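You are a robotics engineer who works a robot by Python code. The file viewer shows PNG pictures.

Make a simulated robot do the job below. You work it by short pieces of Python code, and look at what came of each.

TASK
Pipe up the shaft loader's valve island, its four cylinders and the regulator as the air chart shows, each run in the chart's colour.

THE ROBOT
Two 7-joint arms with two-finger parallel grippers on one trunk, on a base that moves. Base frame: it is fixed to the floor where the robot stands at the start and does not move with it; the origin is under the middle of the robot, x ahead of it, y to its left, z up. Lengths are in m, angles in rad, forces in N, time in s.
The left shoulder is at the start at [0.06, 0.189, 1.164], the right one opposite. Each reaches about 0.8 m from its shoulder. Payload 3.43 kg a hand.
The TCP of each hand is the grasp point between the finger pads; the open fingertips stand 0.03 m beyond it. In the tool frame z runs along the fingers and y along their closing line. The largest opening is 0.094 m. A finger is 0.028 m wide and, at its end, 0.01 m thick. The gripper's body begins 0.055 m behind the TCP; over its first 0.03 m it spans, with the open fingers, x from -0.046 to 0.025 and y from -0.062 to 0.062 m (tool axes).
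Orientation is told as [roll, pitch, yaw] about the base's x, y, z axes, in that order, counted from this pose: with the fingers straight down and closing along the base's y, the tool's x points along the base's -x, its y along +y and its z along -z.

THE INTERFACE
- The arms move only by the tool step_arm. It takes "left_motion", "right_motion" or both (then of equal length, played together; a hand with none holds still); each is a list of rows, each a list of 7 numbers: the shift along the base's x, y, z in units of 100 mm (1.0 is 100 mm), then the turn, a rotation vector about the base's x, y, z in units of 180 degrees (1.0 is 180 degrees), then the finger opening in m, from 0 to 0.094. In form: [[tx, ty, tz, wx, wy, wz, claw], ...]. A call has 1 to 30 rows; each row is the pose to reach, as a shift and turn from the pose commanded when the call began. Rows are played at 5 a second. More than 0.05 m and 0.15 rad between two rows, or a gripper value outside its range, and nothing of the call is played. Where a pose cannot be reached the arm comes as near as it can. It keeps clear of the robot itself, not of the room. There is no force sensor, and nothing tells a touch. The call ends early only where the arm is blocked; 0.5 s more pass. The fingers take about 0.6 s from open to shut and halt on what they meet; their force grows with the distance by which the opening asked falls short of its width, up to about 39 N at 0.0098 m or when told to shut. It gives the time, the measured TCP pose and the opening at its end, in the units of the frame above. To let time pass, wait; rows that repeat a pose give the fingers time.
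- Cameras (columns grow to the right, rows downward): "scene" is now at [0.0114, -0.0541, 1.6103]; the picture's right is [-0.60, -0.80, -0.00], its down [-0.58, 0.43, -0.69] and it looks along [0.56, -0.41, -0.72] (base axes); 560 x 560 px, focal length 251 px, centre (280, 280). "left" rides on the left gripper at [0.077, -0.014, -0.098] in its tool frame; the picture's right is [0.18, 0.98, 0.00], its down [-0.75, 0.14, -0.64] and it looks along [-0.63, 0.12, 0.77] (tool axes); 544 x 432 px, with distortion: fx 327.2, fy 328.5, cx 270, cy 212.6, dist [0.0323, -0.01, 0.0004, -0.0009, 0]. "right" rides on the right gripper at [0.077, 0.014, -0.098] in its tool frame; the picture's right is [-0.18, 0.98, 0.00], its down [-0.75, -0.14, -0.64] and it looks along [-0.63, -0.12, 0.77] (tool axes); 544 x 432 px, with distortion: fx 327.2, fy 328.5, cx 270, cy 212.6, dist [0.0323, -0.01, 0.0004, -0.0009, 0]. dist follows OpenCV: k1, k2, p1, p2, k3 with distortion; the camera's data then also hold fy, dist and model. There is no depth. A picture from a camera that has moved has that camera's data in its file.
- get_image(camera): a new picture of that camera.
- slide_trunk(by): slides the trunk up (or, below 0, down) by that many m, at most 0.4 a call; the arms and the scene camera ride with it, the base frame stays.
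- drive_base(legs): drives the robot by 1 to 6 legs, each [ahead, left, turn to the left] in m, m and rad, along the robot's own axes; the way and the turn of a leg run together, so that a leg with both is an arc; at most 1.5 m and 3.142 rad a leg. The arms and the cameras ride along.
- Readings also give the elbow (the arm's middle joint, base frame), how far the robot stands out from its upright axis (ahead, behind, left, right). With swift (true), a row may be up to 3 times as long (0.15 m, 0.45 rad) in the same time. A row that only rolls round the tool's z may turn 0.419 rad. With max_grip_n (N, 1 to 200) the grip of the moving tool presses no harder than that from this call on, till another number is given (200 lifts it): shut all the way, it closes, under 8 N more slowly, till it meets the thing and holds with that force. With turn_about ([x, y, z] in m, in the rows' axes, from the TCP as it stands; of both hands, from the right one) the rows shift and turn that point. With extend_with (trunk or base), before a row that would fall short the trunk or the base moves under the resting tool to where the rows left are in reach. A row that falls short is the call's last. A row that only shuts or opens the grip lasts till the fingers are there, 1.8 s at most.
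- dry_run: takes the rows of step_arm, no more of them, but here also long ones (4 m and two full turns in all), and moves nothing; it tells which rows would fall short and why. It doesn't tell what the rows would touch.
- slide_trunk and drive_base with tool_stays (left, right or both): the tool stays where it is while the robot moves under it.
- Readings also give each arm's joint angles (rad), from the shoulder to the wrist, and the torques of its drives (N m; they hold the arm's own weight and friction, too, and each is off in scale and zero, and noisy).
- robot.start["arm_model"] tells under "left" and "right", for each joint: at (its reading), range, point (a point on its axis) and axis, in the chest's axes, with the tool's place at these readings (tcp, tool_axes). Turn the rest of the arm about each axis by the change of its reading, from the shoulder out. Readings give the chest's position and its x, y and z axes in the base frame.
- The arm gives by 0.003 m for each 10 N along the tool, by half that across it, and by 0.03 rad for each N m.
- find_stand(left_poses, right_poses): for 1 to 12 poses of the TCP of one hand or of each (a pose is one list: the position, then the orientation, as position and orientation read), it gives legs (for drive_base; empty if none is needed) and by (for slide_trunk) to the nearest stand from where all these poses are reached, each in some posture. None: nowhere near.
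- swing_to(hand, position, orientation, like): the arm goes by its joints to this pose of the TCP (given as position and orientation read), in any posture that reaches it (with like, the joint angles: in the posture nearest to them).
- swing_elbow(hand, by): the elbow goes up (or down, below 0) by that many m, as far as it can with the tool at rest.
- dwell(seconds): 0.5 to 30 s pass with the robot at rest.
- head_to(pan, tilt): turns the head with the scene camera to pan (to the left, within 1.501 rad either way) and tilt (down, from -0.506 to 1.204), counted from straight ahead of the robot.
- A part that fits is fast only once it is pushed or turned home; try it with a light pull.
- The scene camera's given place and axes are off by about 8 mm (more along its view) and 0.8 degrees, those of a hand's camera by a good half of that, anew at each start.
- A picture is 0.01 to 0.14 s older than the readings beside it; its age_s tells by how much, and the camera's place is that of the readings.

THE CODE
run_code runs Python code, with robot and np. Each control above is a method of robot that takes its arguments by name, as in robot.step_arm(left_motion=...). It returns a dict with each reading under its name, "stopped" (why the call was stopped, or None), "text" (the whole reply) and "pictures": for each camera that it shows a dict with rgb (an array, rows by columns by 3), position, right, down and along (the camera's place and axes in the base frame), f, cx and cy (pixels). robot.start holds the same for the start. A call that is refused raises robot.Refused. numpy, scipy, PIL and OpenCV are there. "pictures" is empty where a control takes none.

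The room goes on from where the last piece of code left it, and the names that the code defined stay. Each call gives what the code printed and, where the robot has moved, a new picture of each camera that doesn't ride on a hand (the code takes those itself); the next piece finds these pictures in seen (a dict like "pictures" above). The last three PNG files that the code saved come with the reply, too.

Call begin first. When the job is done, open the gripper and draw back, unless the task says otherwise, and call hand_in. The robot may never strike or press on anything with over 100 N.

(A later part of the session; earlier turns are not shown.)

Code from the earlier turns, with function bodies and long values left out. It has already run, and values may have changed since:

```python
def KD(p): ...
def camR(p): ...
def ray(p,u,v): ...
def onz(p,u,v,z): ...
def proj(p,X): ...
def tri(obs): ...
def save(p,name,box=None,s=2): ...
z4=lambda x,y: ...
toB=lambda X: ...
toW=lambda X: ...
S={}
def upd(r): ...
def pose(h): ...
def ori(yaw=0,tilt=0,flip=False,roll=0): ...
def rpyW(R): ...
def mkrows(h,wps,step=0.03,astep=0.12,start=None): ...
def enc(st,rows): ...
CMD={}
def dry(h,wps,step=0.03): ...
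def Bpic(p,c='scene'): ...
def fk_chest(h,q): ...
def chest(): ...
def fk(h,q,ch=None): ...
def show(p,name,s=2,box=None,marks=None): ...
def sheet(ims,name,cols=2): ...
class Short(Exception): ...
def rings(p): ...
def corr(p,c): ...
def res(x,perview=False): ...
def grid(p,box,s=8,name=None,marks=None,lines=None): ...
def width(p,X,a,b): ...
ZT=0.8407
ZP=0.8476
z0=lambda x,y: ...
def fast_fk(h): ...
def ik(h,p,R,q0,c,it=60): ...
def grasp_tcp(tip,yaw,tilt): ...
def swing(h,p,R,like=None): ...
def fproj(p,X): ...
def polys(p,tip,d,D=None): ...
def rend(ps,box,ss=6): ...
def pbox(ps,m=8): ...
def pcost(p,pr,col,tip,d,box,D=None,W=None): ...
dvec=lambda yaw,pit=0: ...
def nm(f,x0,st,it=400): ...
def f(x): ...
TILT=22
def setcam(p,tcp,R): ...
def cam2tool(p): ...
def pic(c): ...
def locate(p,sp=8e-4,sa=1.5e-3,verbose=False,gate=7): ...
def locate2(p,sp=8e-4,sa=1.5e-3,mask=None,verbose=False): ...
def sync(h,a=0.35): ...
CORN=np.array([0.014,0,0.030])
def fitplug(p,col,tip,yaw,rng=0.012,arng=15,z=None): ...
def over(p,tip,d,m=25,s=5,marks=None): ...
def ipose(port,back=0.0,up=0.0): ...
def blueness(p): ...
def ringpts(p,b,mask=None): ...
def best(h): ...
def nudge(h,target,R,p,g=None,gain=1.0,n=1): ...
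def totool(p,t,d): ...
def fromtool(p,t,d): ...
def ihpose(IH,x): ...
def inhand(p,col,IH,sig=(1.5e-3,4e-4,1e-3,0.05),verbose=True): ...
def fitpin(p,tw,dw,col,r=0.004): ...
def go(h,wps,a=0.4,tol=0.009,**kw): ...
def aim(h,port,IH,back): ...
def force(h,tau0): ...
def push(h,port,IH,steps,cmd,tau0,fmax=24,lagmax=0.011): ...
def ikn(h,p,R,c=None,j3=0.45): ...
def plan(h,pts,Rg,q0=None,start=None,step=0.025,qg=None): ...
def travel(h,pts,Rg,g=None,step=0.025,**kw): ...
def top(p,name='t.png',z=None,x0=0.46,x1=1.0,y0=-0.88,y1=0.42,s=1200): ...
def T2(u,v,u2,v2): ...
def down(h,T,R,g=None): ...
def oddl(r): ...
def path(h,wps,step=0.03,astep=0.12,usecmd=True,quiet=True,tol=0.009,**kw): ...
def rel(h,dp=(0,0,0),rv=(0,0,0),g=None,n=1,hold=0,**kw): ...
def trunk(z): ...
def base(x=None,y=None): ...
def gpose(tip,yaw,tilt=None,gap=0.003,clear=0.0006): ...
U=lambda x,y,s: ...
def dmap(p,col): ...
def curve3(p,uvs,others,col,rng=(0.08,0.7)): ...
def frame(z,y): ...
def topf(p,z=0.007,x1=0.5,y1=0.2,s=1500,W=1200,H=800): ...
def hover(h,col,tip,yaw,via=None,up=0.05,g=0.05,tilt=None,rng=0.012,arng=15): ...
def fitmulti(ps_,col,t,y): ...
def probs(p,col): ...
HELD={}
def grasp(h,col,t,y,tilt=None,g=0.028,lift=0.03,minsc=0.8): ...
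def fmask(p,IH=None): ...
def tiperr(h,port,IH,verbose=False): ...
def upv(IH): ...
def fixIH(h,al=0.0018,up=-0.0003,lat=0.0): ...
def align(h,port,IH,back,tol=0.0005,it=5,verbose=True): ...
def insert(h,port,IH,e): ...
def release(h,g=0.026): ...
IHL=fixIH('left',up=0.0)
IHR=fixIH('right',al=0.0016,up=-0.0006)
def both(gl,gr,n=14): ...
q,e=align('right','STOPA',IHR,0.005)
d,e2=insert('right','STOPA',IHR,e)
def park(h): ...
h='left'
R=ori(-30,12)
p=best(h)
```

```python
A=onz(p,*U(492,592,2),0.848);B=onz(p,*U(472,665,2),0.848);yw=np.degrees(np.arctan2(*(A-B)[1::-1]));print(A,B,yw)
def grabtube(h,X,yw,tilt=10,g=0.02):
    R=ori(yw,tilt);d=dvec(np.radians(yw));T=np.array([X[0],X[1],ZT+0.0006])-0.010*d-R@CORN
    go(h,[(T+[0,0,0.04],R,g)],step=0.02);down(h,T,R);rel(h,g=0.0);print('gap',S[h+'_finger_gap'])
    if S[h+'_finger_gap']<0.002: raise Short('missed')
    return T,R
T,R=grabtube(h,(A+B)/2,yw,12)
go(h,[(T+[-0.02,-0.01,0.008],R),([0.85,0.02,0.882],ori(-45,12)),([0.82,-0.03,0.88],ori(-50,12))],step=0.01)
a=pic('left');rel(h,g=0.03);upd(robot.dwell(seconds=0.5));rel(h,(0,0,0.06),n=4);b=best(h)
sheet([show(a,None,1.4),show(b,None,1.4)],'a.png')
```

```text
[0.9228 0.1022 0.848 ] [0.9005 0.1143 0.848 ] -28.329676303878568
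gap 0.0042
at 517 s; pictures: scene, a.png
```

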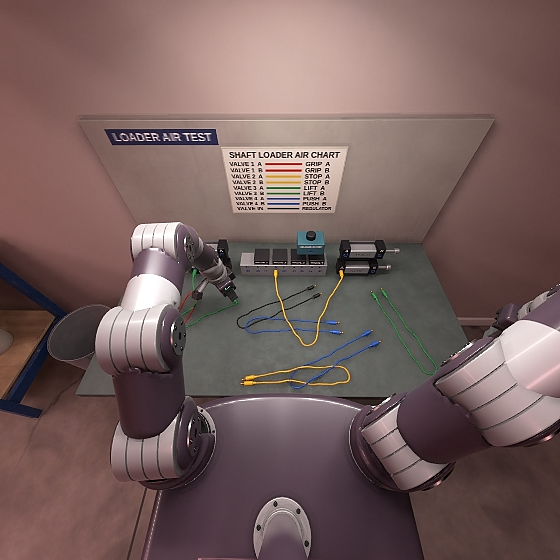

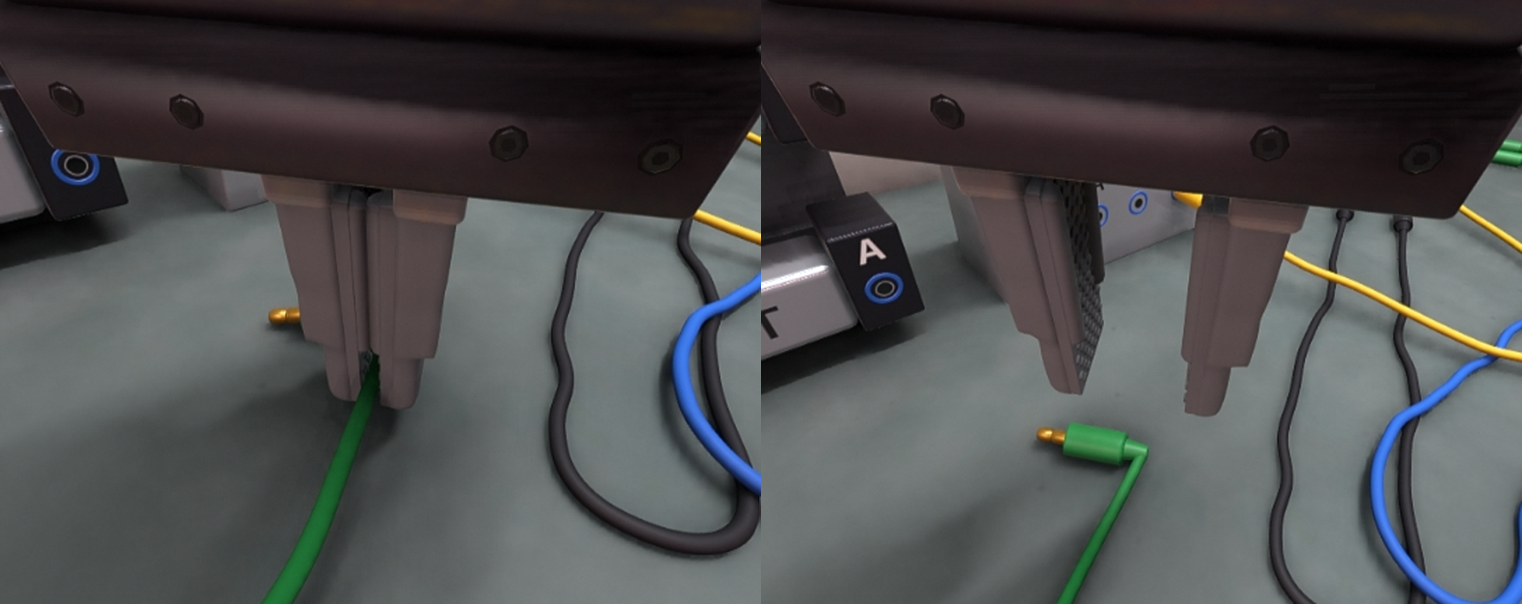

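```python
def clickplug(p,a,b,s,off=0,z=None):
    z=ZP if z is None else z
    A=onz(p,*U(a[0]-off,a[1],s),z);B=onz(p,*U(b[0]-off,b[1],s),z);return A,float(np.degrees(np.arctan2(*(A-B)[1::-1])))
A=clickplug(b,(1037,435),(1146,453),1.4,761);print(A,clickplug(b,(1068,600),(1140,456),1.4,761)[1])
t,y,p=hover('left','g',*A)
```

```text
(array([ 0.8696, -0.0149,  0.8476]), 40.81657322019815) 116.81785129739865
hover [ 0.8692 -0.0165  0.8476] 39.3 0.95 [-0.14, 0.656, 0.817, 1.115, -0.798, 0.403, 1.56]
at 521 s; pictures: scene, a.png
```

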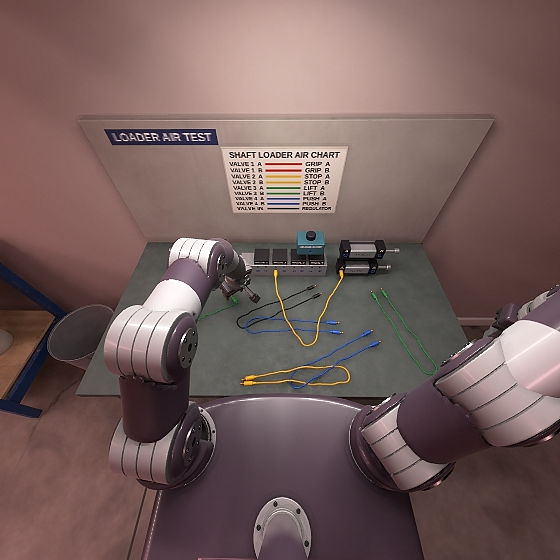

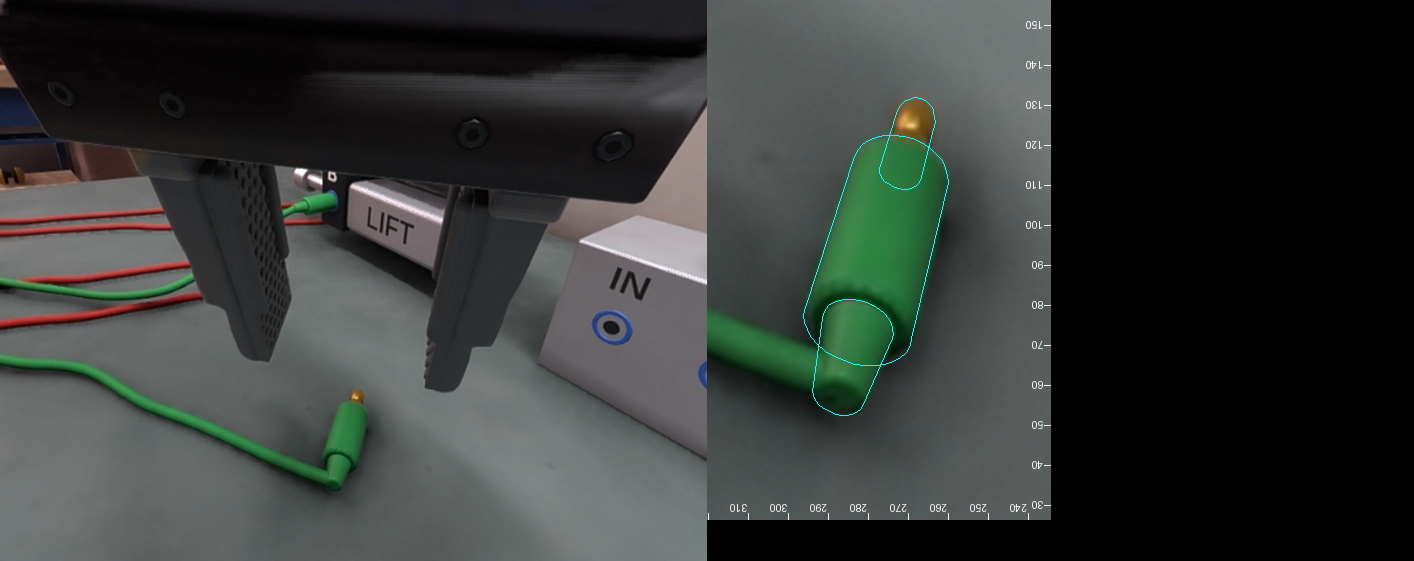

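```python
_gp=gpose
def gpose(tip,yaw,tilt=None,gap=0.0016,clear=0.0006): return _gp(tip,yaw,tilt,gap,clear)
p=grasp('left','g',t,y,g=0.024)
def carry(h,port,IH,via=(),zup=0.035,step=0.015):
    T,R=aim(h,port,IH,0.025)
    travel(h,[*via,T+[-0.025,0,zup]],R,step=step);go(h,[(T,R)],step=0.012)
    print('  q',S[h+'_joint angles'],'gap',S[h+'_finger_gap'])
    q,e=align(h,port,IH,0.025,tol=0.0012,it=2,verbose=False)
    q,e=align(h,port,IH,0.005)
    sheet([show(q,None,1.3),over(q,*fromtool(q,*IH),s=5)],'a.png');return q,e
IH=fixIH('left',al=0.0012,up=0.0)
print(ikn('left',*aim('left','3B',IH,-0.025)))
```

```text
fit [ 0.8691 -0.0161  0.8476] 39.2 0.93 hand-goal mm [-0.3 -0.5 22.8]
  fit [ 0.8705 -0.0159  0.8476] 41.7 0.94 hand-goal mm [-2.4  0.7  3.5]
  fit [ 0.8714 -0.0157  0.8476] 42.3 0.94 hand-goal mm [-2.   0.7  3.5]
  gap 0.0126 0.0123 IH [-26.8151  -0.      43.4495] lat -1.8
(array([-0.4681,  1.7749, -0.2149,  0.3422, -0.2176,  0.9025,  0.5737]), False)
at 525 s; pictures: scene, b.png
```

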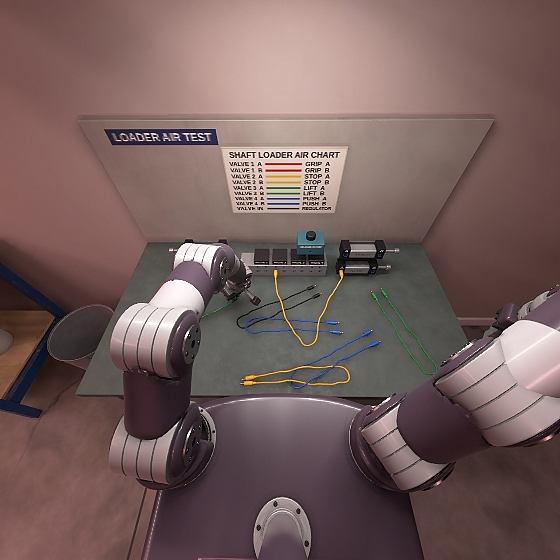

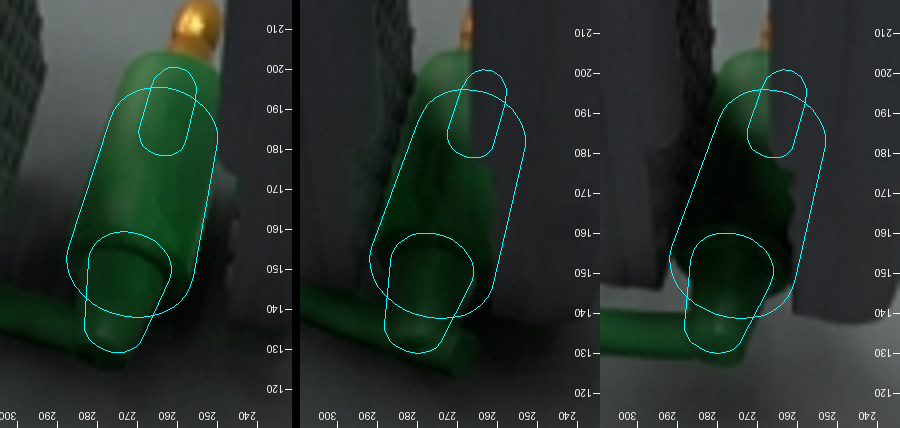

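```python
def putdown(h,x,y,yaw,g=0.024,tilt=None):
    R=ori(yaw,TILT if tilt is None else tilt);T=np.array([x,y,ZT+0.003])-R@CORN
    travel(h,[T+[0,0,0.02]],R,step=0.012);go(h,[(T,R)],step=0.008);rel(h,g=g);rel(h,(0,0,0.05),n=4)
    return np.array([x,y,ZP])+0.043*dvec(np.radians(yaw)),yaw
A=putdown('left',0.84,-0.04,-55)
t,y,p=hover('left','g',*A)
```

```text
hover [ 0.8664 -0.0756  0.8476] -58.0 0.94 [0.119, 0.785, 0.649, 1.14, 0.75, 0.513, -1.74]
at 533 s; pictures: scene, a.png
```

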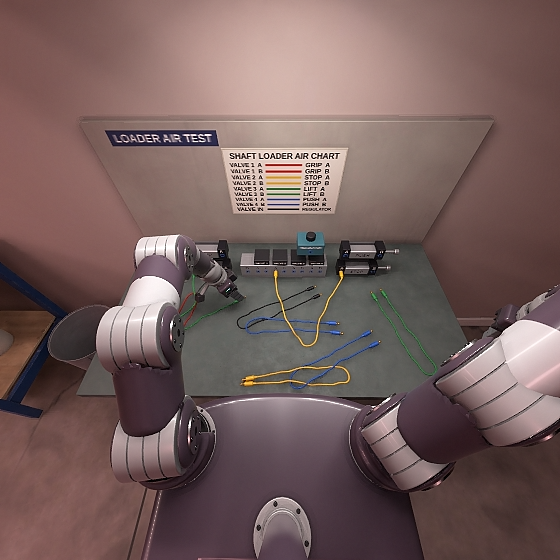

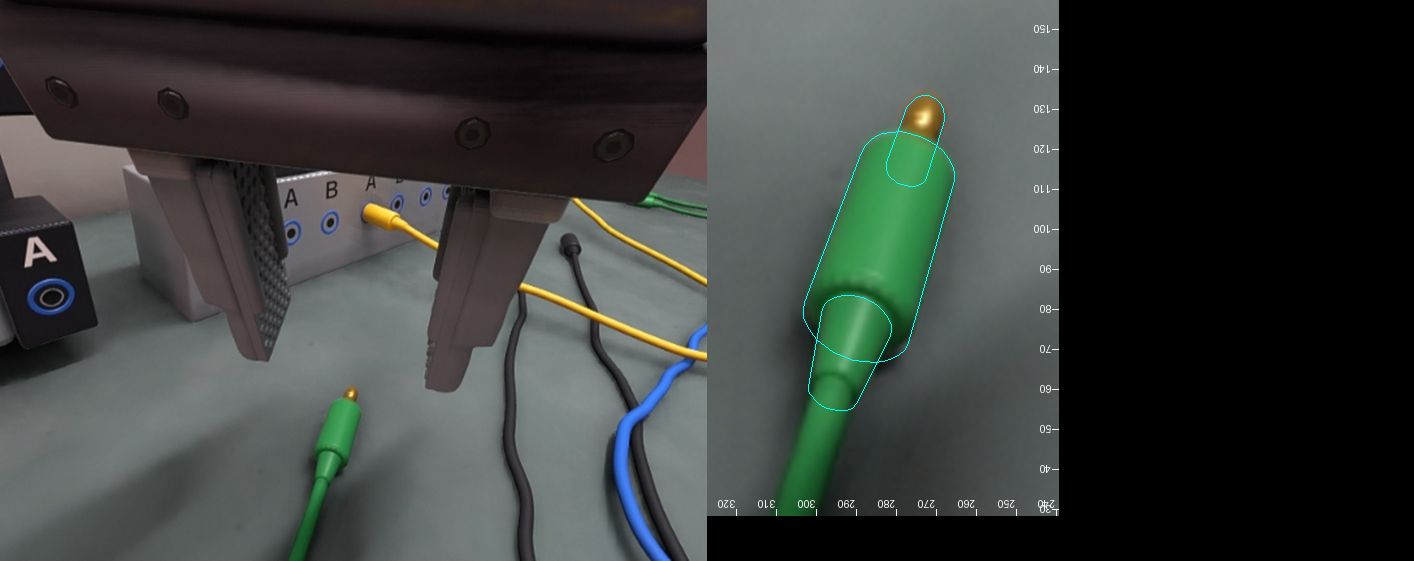

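```python
def grasp(h,col,t,y,tilt=None,g=0.026,lift=0.03,minsc=0.8):
    z=t[2];T,R=gpose(t,y,tilt)
    go(h,[(T+[0,0,0.022],R,g)],step=0.02)
    for up in (0.002,0.0,0.0,None):
        p=best(h);t,y,sc=fitplug(p,col,t,y,rng=0,arng=0,z=z);T,R=gpose(t,y,tilt);e=p['tcp']-T
        print('  fit',t,round(y,1),round(sc,2),'hand-goal mm',np.round(e*1e3,1))
        if sc<minsc:
            sheet([show(p,None,1.3),over(p,t,dvec(np.radians(y)),s=4)],'a.png');raise Short('poor fit')
        if up is None or (up==0 and -0.0012<e[2]<0.0008 and np.linalg.norm(e[:2])<0.0013): break
        nudge(h,T+[0,0,up],R,p,n=3 if up else 1)
    if e[2]>0.0018:
        sheet([show(p,None,1.3),over(p,t,dvec(np.radians(y)),s=4)],'a.png');raise Short('fingers do not get down')
    ti,di=totool(p,t,dvec(np.radians(y)));lat=ti[1]-0.034*di[1]
    di=di*[1,0,1];di/=np.linalg.norm(di);HELD[h]=(ti*[1,0,1],di)
    rel(h,g=0.0);gap=S[h+'_finger_gap'];p1=best(h)
    if lift: rel(h,(0,0,lift),n=3)
    p2=best(h);print('  gap',gap,S[h+'_finger_gap'],'IH',HELD[h][0]*1e3,'lat',round(lat*1e3,1))
    sheet([over(p,t,dvec(np.radians(y)),s=4,m=18),over(p1,*fromtool(p1,*HELD[h]),s=4,m=18),over(p2,*fromtool(p2,*HELD[h]),s=4,m=18)],'b.png',3)
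    if not 0.010<S[h+'_finger_gap']<0.0145: raise Short('bad gap')
    return p2
rel('left',(0,0,0.02),n=2);base(y=-0.31)
t,y,p=hover('left','g',t,y,rng=0.004,arng=0)
p=grasp('left','g',t,y);IH=fixIH('left',al=0.0012,up=0.0)
print(ikn('left',*aim('left','3B',IH,-0.025)))
q,e=carry('left','3B',IH,via=[[0.84,-0.1,0.94]])
```

```text
base [ 0.2967 -0.3109  1.224 ] 0.52 None
hover [ 0.8664 -0.0757  0.8476] -58.0 0.95 [0.298, 0.873, 0.592, 1.035, 0.656, 0.649, -1.85]
  fit [ 0.8662 -0.0752  0.8476] -57.8 0.93 hand-goal mm [ 2.  -0.6 20.3]
  fit [ 0.8666 -0.075   0.8476] -57.9 0.92 hand-goal mm [ 0.1 -0.1  3.8]
  fit [ 0.8666 -0.076   0.8476] -58.0 0.94 hand-goal mm [-1.1  0.5  1.5]
  fit [ 0.8664 -0.075   0.8476] -57.8 0.92 hand-goal mm [-0.  -0.6 -1.4]
  gap 0.0123 0.0123 IH [-27.1288   0.      38.3717] lat 0.4
(array([-0.334 ,  1.3396,  0.2072,  0.6676, -0.2306,  0.5739,  0.5053]), True)
  q [-0.374, 1.07, 0.442, 0.901, -0.358, 0.391, 0.67] gap 0.0123
  align 0 [-25.3   0.6   0.3] dir [-0.3 -0.2] {'1A': 34, '1B': 40, '2A': 17, '2B': 29, '4A': 27, '4B': 40}
  align 2 [-5.3 -0.2  0.3] dir [-0.3 -0. ] {'1B': 40, '2A': 14, '2B': 40, '4A': 31, '4B': 40}
at 549 s; pictures: scene, b.png, a.png
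```

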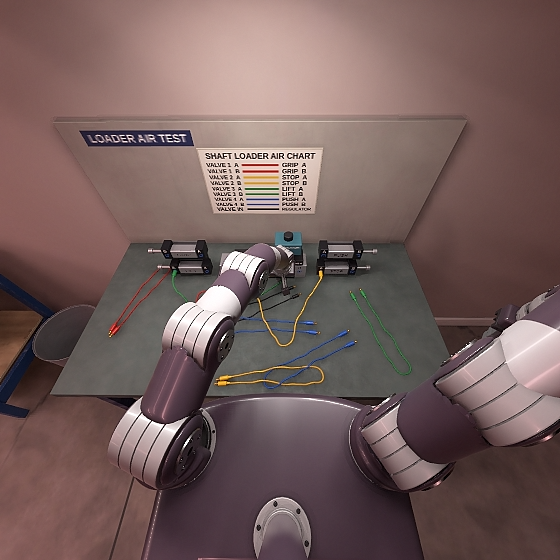

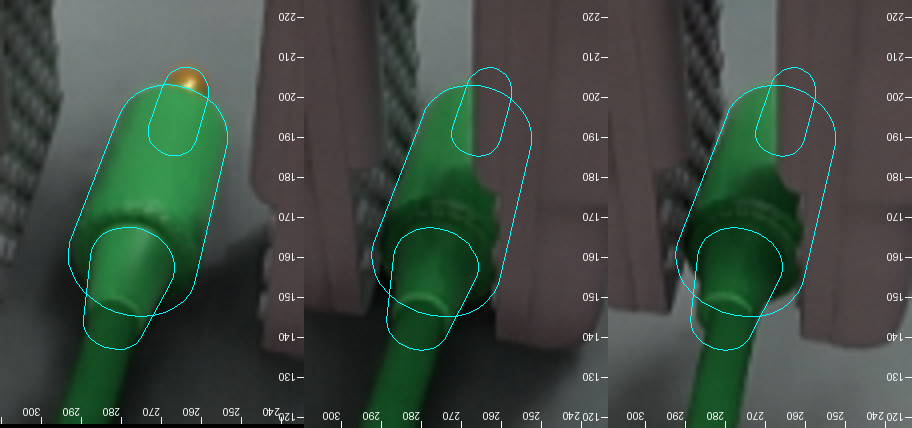

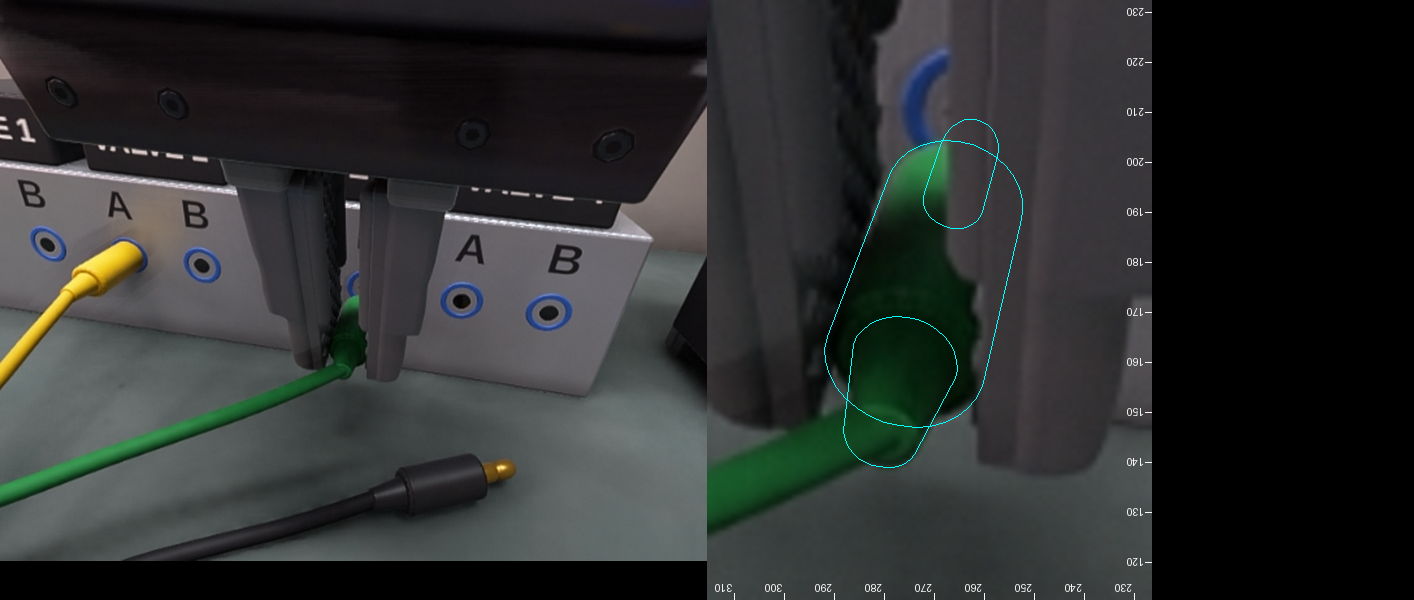

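```python
def seat(h,port,IH,e):
    d,e2=insert(h,port,IH,e)
    if not(d>0.0122 and e2>d-0.001): raise Short('check seat')
    release(h)
seat('left','3B',IH,e)
park('left');park('right');top(pic('scene'))
```

```text
cmd 3.0 tip [2.2 0.2 0.3] F [ 2. -0. -0.] gap 0.0123
  cmd 6.0 tip [4.2 0.3 0.4] F [ 4.  0. -0.] gap 0.0123
  cmd 9.0 tip [7.1 0.3 0.3] F [4. 0. 0.] gap 0.0123
  cmd 12.0 tip [8.2 0.2 0.3] F [ 7.  1. -1.] gap 0.0123
  cmd 15.0 tip [9.5 0.2 0.3] F [10.  1.  0.] gap 0.0123
  cmd 18.0 tip [13.6  0.2  0.3] F [ 8.  2. -0.] gap 0.0123
  cmd 21.0 tip [13.7  0.2  0.3] F [13.  2.  0.] gap 0.0123
  cmd 24.0 tip [13.9  0.2 -0. ] F [18.  2.  2.] gap 0.0123
  cmd 15.9 tip [13.8  0.2  0. ] F [5. 1. 1.] gap 0.0123
  cmd 13.9 tip [13.8  0.1  0.1] F [ 1. -2.  1.] gap 0.0123
  cmd 11.9 tip [13.8  0.1  0.1] F [-3. -1.  1.] gap 0.0123
  cmd 9.9 tip [13.7  0.1  0.1] F [-6. -3.  2.] gap 0.0123
  deepest 13.9, under pull 13.7 (F -6)
at 565 s; pictures: scene, b.png, t.png
```

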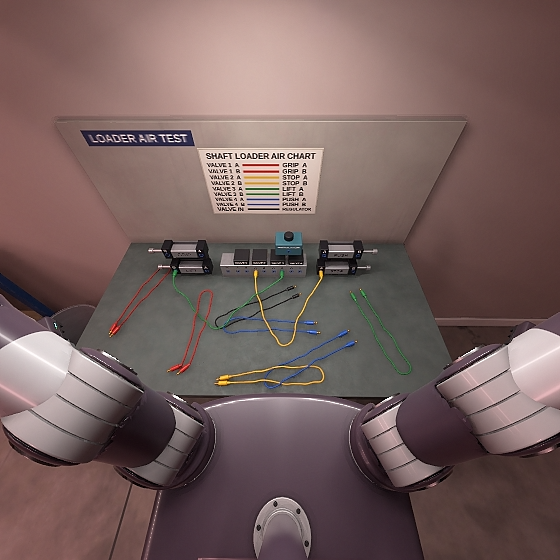

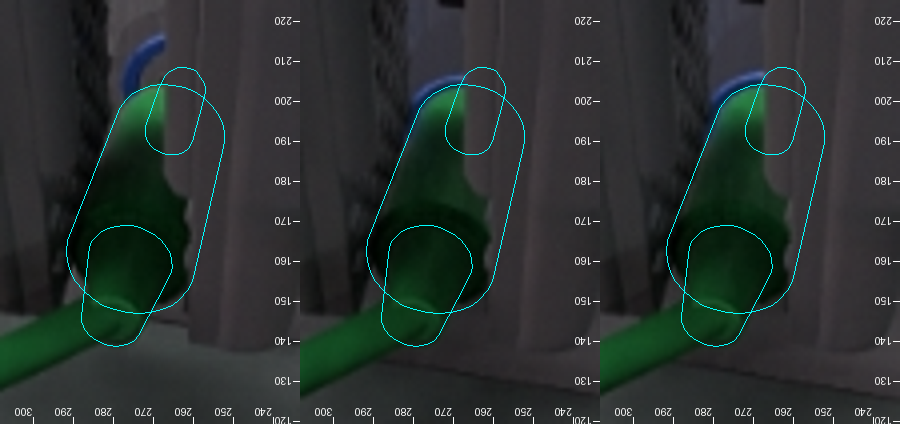

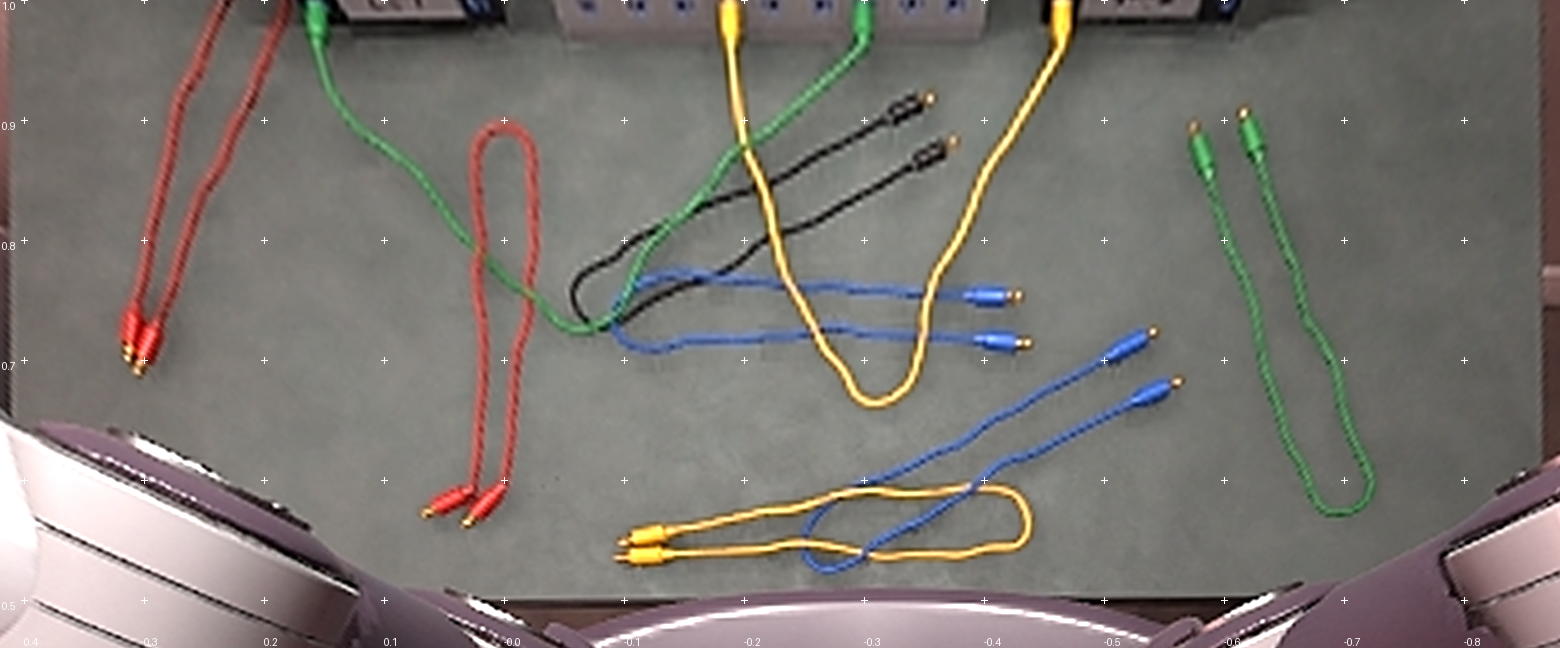

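```python
base(x=0.29,y=-0.50)
t,y,p=hover('left','g',np.array([0.897,-0.5724,ZP]),21,via=[[0.65,-0.3,1.06],[0.8,-0.56,1.0]])
p=grasp('left','g',t,y);IHL=fixIH('left',al=0.0012,up=0.0)
travel('left',[[0.84,-0.53,0.95],[0.78,-0.40,1.0]],ori(0,18),step=0.012)
top(pic('scene'),y0=-0.9,y1=-0.1)
```

```text
base [ 0.2896 -0.503   1.2254] 0.53 None
hover [ 0.8972 -0.5748  0.8476] 18.9 0.96 [-0.611, 1.147, 0.394, 0.724, -0.49, 0.717, 1.321]
  fit [ 0.8955 -0.5765  0.8476] 18.3 0.92 hand-goal mm [ 1.5  1.2 19.8]
  fit [ 0.8963 -0.5758  0.8476] 18.7 0.93 hand-goal mm [-1.4 -0.2  3.2]
  fit [ 0.8964 -0.5758  0.8476] 18.7 0.93 hand-goal mm [0.5 0.4 0.1]
  gap 0.0121 0.012 IH [-26.5019   0.      39.7286] lat -0.1
at 582 s; pictures: scene, a.png, b.png, t.png
```

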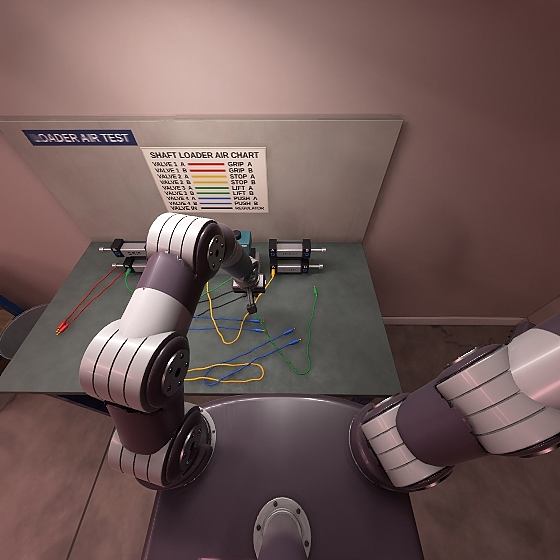

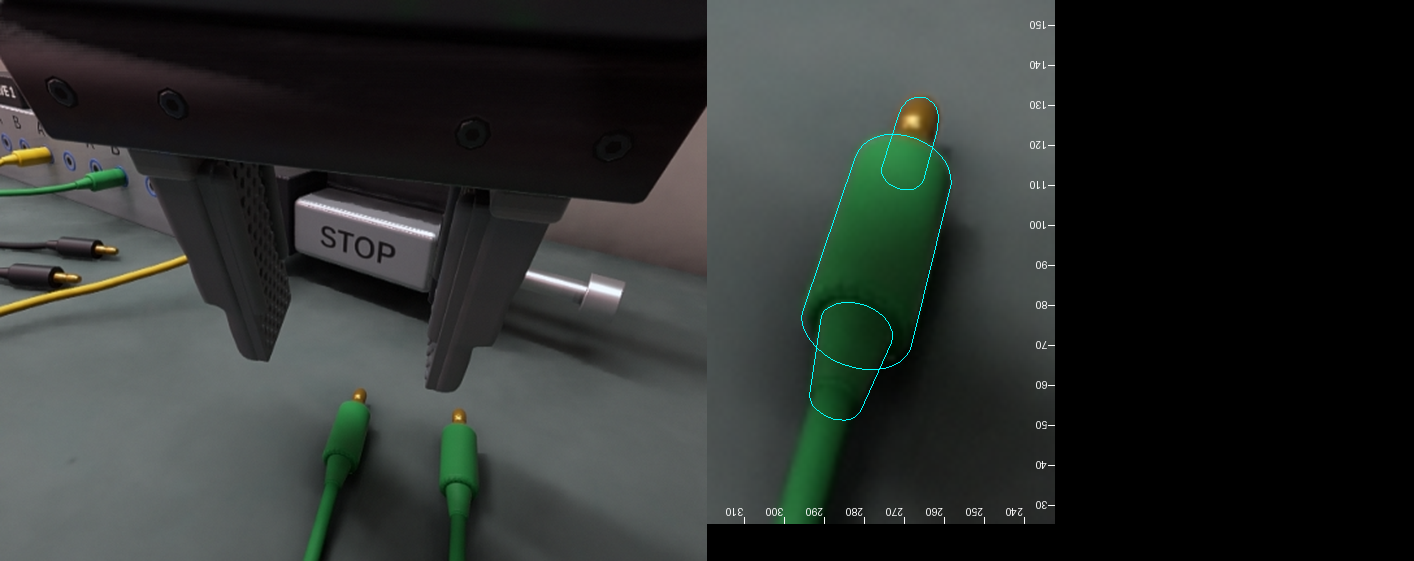

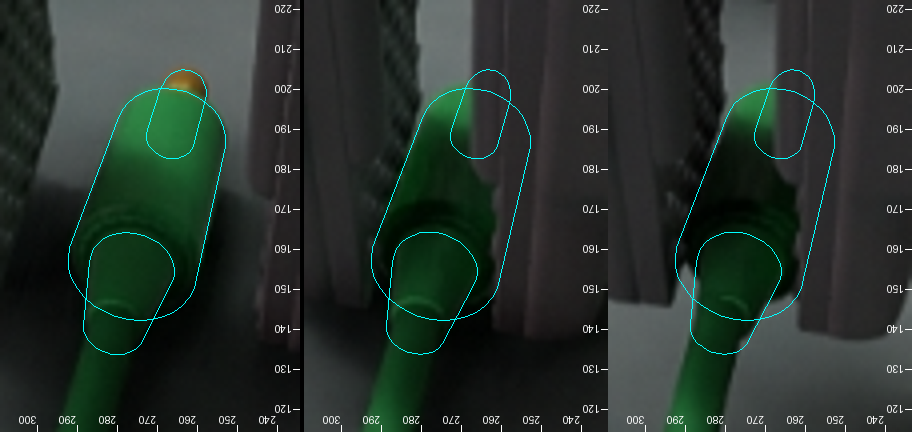

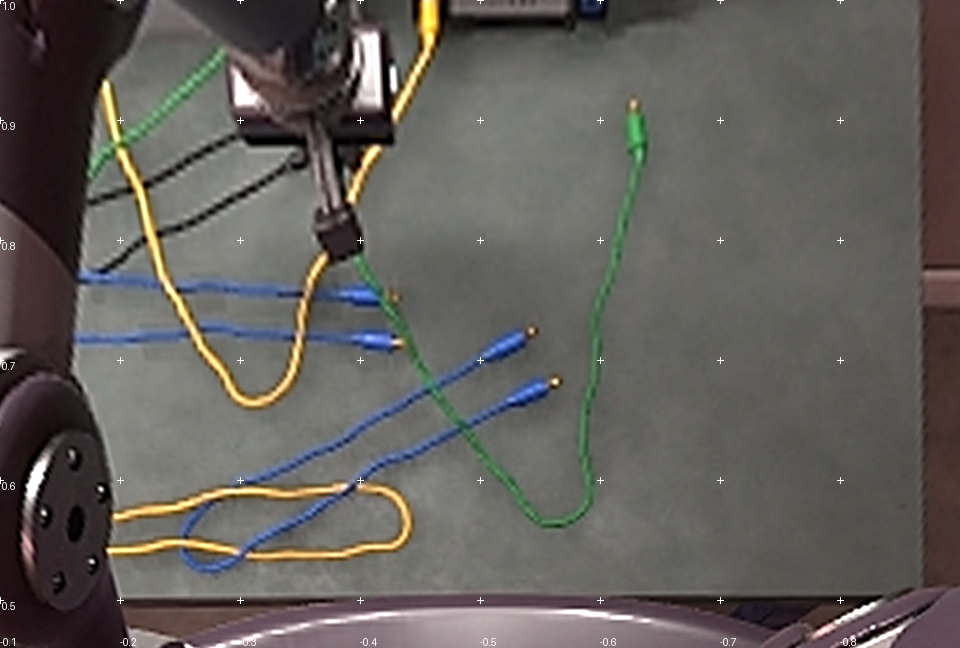

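```python
t,y,p=hover('right','g',np.array([0.918,-0.627,ZP]),7,via=[[0.75,-0.75,1.05]])
p=grasp('right','g',t,y);IHR=fixIH('right',al=0.0012,up=0.0)
both(([0.76,-0.33,1.14],ori(0,25)),([0.80,-0.67,1.02],ori(0,22)),14)
both(([0.77,-0.31,1.19],ori(0,28)),([0.77,-0.71,1.19],ori(0,28)),14)
upd(robot.dwell(seconds=1))
```

```text
hover [ 0.9145 -0.6263  0.8476] 7.3 0.96 [-0.105, 0.983, 0.216, 1.445, -0.017, 0.113, 0.009]
  fit [ 0.9149 -0.6275  0.8476] 7.2 0.94 hand-goal mm [-0.4  1.6 23.7]
  fit [ 0.9145 -0.6268  0.8476] 6.8 0.95 hand-goal mm [1.6 0.1 0.5]
  fit [ 0.9145 -0.6277  0.8476] 6.7 0.95 hand-goal mm [0.3 0.2 0.2]
  gap 0.0125 0.0125 IH [-26.7955  -0.      39.954 ] lat -0.3
at 600 s; pictures: scene, a.png, b.png
```

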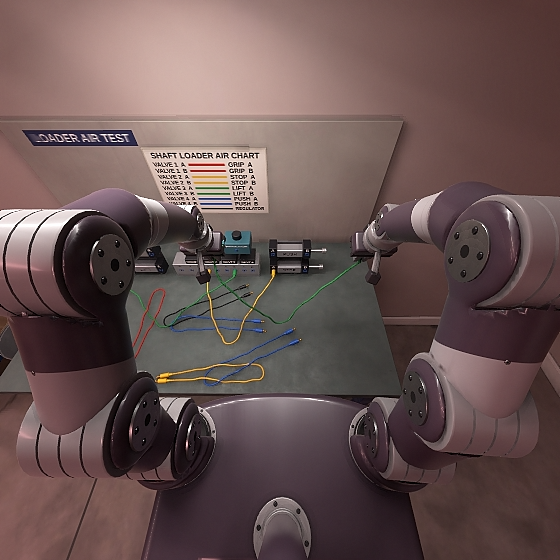

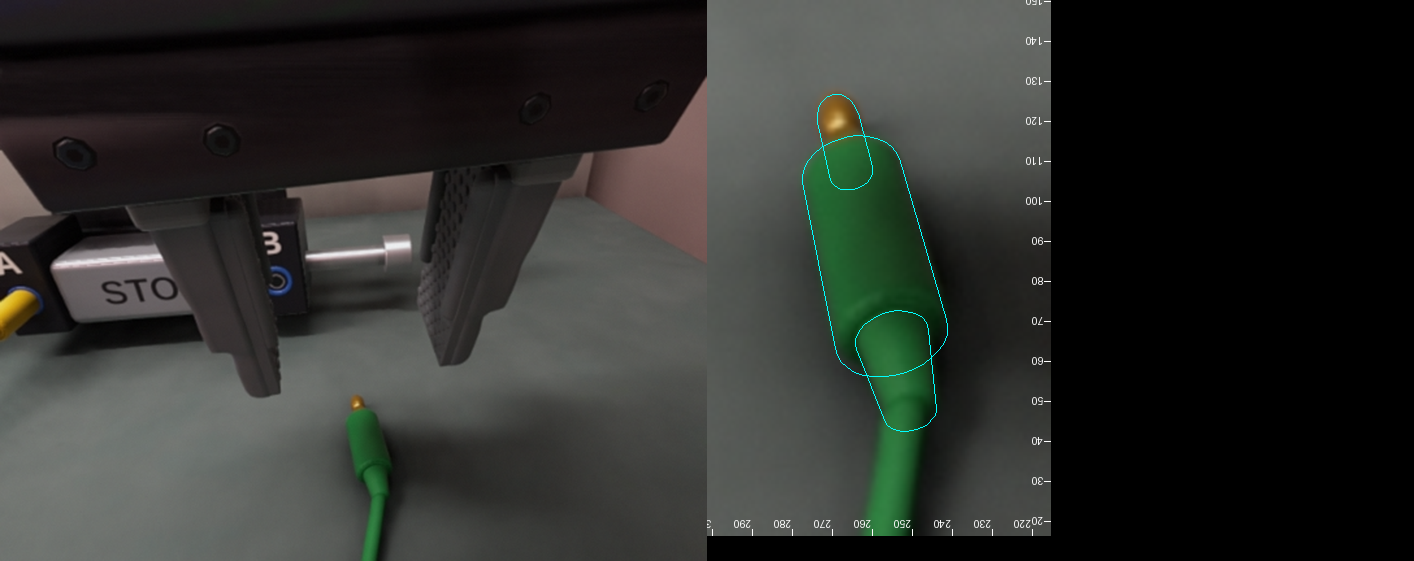

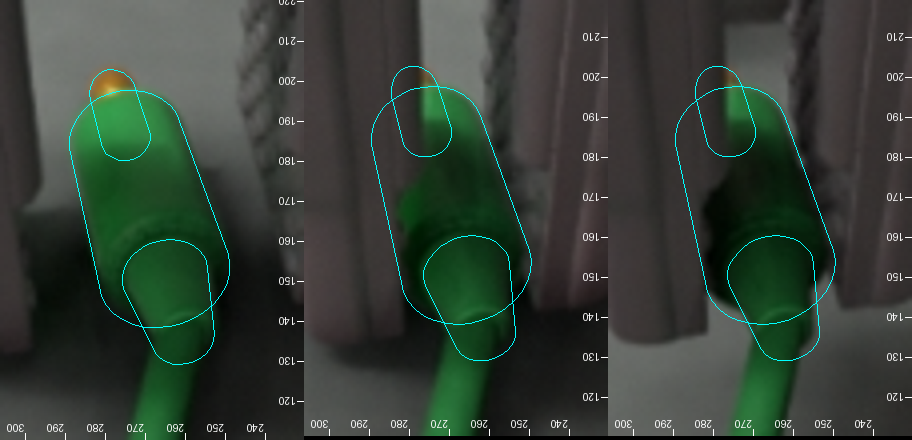

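```python
base(x=0.275,y=-0.13)
both(([0.77,0.03,1.14],ori(0,22)),([0.77,-0.29,1.14],ori(0,22)),8);upd(robot.dwell(seconds=1.5))
gl=aim('left','LIFTA',IHL,0.025);gr=aim('right','3A',IHR,0.02)
both((gl[0]+[-0.02,0,0.03],gl[1]),(gr[0]+[-0.02,0,0.035],gr[1]),20);both(gl,(gr[0]+[0,0,0.015],gr[1]),4)
print(S['left_joint angles'],S['right_joint angles'])
q,e=align('left','LIFTA',IHL,0.025,tol=0.0012,it=2,verbose=False)
q,e=align('left','LIFTA',IHL,0.005)
sheet([show(q,None,1.3),over(q,*fromtool(q,*IHL),s=4),show(pic('right'),None,1.3)],'a.png')
```

```text
base [ 0.2762 -0.1284  1.2266] 0.43 None
[-0.11, 1.042, 0.408, 1.025, -0.143, 0.281, 0.234] [-0.096, 1.091, 0.222, 1.171, -0.157, 0.274, 0.243]
  align 0 [-25.2   0.4  -0.2] dir [ 0.2 -0. ] {'IN': 40, '1A': 32, 'LIFTB': 23}
  align 2 [-5.5  0.4  0.2] dir [0.2 0.1] {'IN': 40, '1A': 18, 'LIFTB': 23}
at 615 s; pictures: scene, a.png
```

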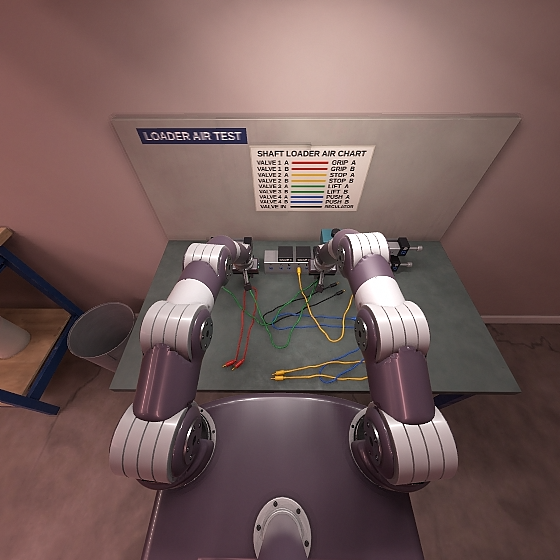

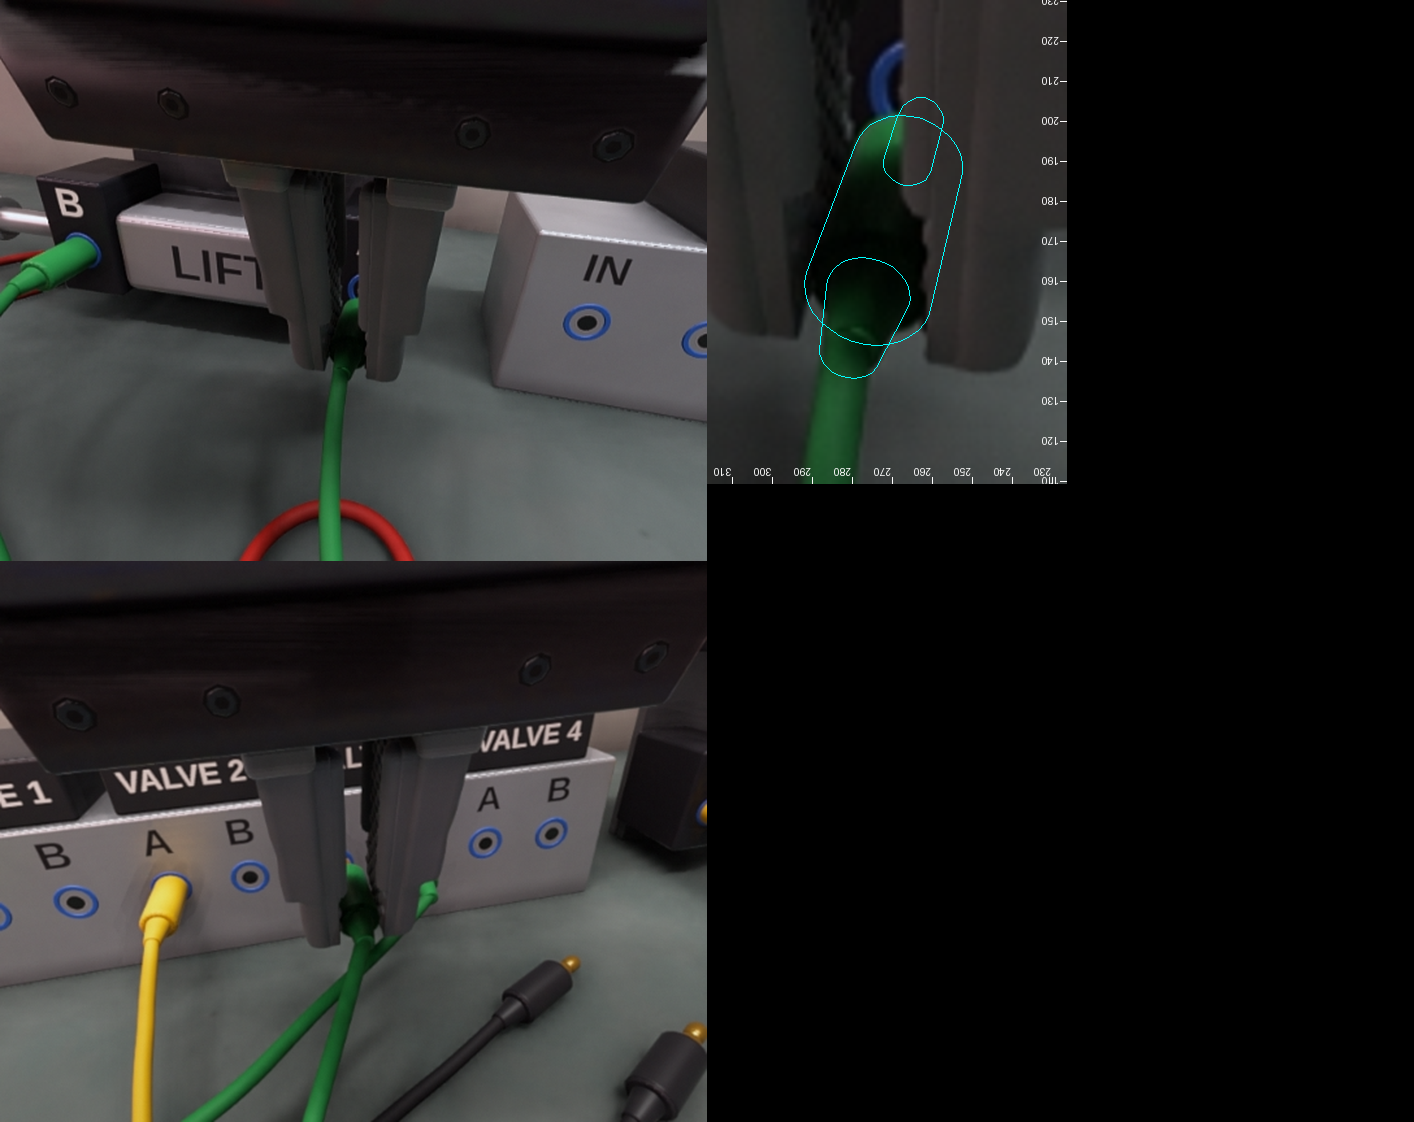

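```python
seat('left','LIFTA',IHL,e)
q,e=align('right','3A',IHR,0.006)
sheet([show(q,None,1.3),over(q,*fromtool(q,*IHR),s=4)],'a.png')
```

```text
cmd 3.0 tip [ 1.5  0.4 -0. ] F [2. 2. 1.] gap 0.012
  cmd 6.0 tip [3.2 0.4 0. ] F [3. 0. 1.] gap 0.012
  cmd 9.0 tip [6.4 0.4 0. ] F [4. 2. 1.] gap 0.012
  cmd 12.0 tip [ 7.5  0.5 -0. ] F [ 7.  2. -1.] gap 0.0121
  cmd 15.0 tip [ 8.9  0.4 -0.3] F [9. 2. 1.] gap 0.0121
  cmd 18.0 tip [12.8  0.3 -0.4] F [7. 2. 0.] gap 0.0121
  cmd 21.0 tip [13.4  0.5 -0.5] F [12.  3. -0.] gap 0.0121
  cmd 24.0 tip [13.7  0.4 -0.7] F [16.  3.  0.] gap 0.0121
  cmd 15.7 tip [14.1  0.3 -0.6] F [3. 2. 0.] gap 0.0121
  cmd 13.7 tip [14.   0.4 -0.4] F [-1.  2.  0.] gap 0.0121
  cmd 11.7 tip [13.9  0.4 -0.3] F [-5.  3.  1.] gap 0.012
  deepest 13.7, under pull 13.9 (F -5)
  align 0 [-21.1  -1.1  14.2] dir [ 0. -0.] {'1B': 40, '2A': 11, '2B': 29, '4A': 40, '4B': 40}
  align 1 [-6.3  0.2 -0.2] dir [ 0.1 -0. ] {'1B': 40, '2B': 27, '4A': 40, '4B': 40}
at 624 s; pictures: scene, b.png, a.png
```

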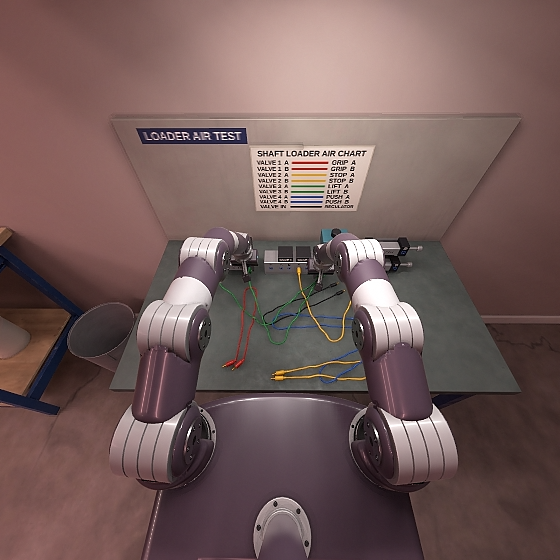

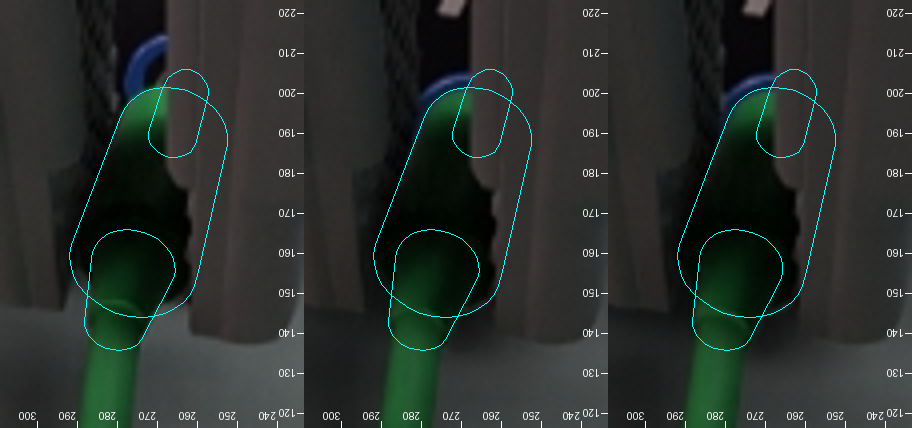

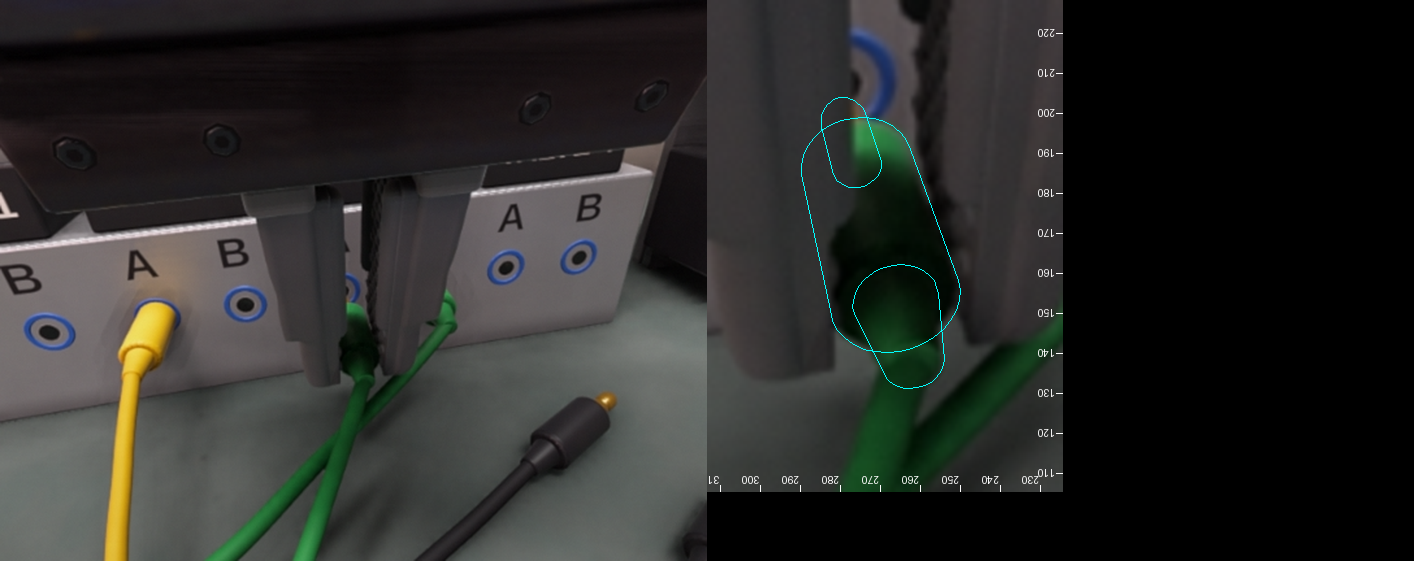

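```python
def release(h,g=0.022):
    rel(h,g=g);CMD[h]=pose(h);rel(h,(-0.008,0,0.035),n=3)
seat('right','3A',IHR,e)
park('left');park('right');base(x=0.22,y=-0.24);top(pic('scene'))
```

```text
cmd 3.0 tip [ 2.7 -0.1  0.3] F [1. 1. 3.] gap 0.0125
  cmd 6.0 tip [ 4.7 -0.1  0.3] F [3. 0. 4.] gap 0.0125
  cmd 9.0 tip [ 7.9 -0.1  0.2] F [3. 0. 5.] gap 0.0125
  cmd 12.0 tip [ 8.9 -0.1  0.2] F [ 5. -0.  6.] gap 0.0125
  cmd 15.0 tip [10.2 -0.1  0.2] F [ 9. -0.  3.] gap 0.0125
  cmd 18.0 tip [14.1 -0.1  0.2] F [ 7. -0.  6.] gap 0.0125
  cmd 21.0 tip [14.6 -0.1  0. ] F [12.  0.  5.] gap 0.0125
  cmd 24.0 tip [14.7 -0.2 -0.5] F [15. -1.  9.] gap 0.0125
  cmd 16.7 tip [14.8 -0.2 -0.5] F [ 6. -0.  7.] gap 0.0125
  cmd 14.7 tip [14.7 -0.2 -0.4] F [ 2. -0.  5.] gap 0.0125
  cmd 12.7 tip [14.7 -0.2 -0.4] F [-1.  0.  5.] gap 0.0125
  cmd 10.7 tip [14.7 -0.2 -0.2] F [-5.  0.  4.] gap 0.0125
  deepest 14.7, under pull 14.7 (F -5)
base [ 0.2191 -0.2417  1.2256] 0.35 None
at 644 s; pictures: scene, b.png, t.png
```

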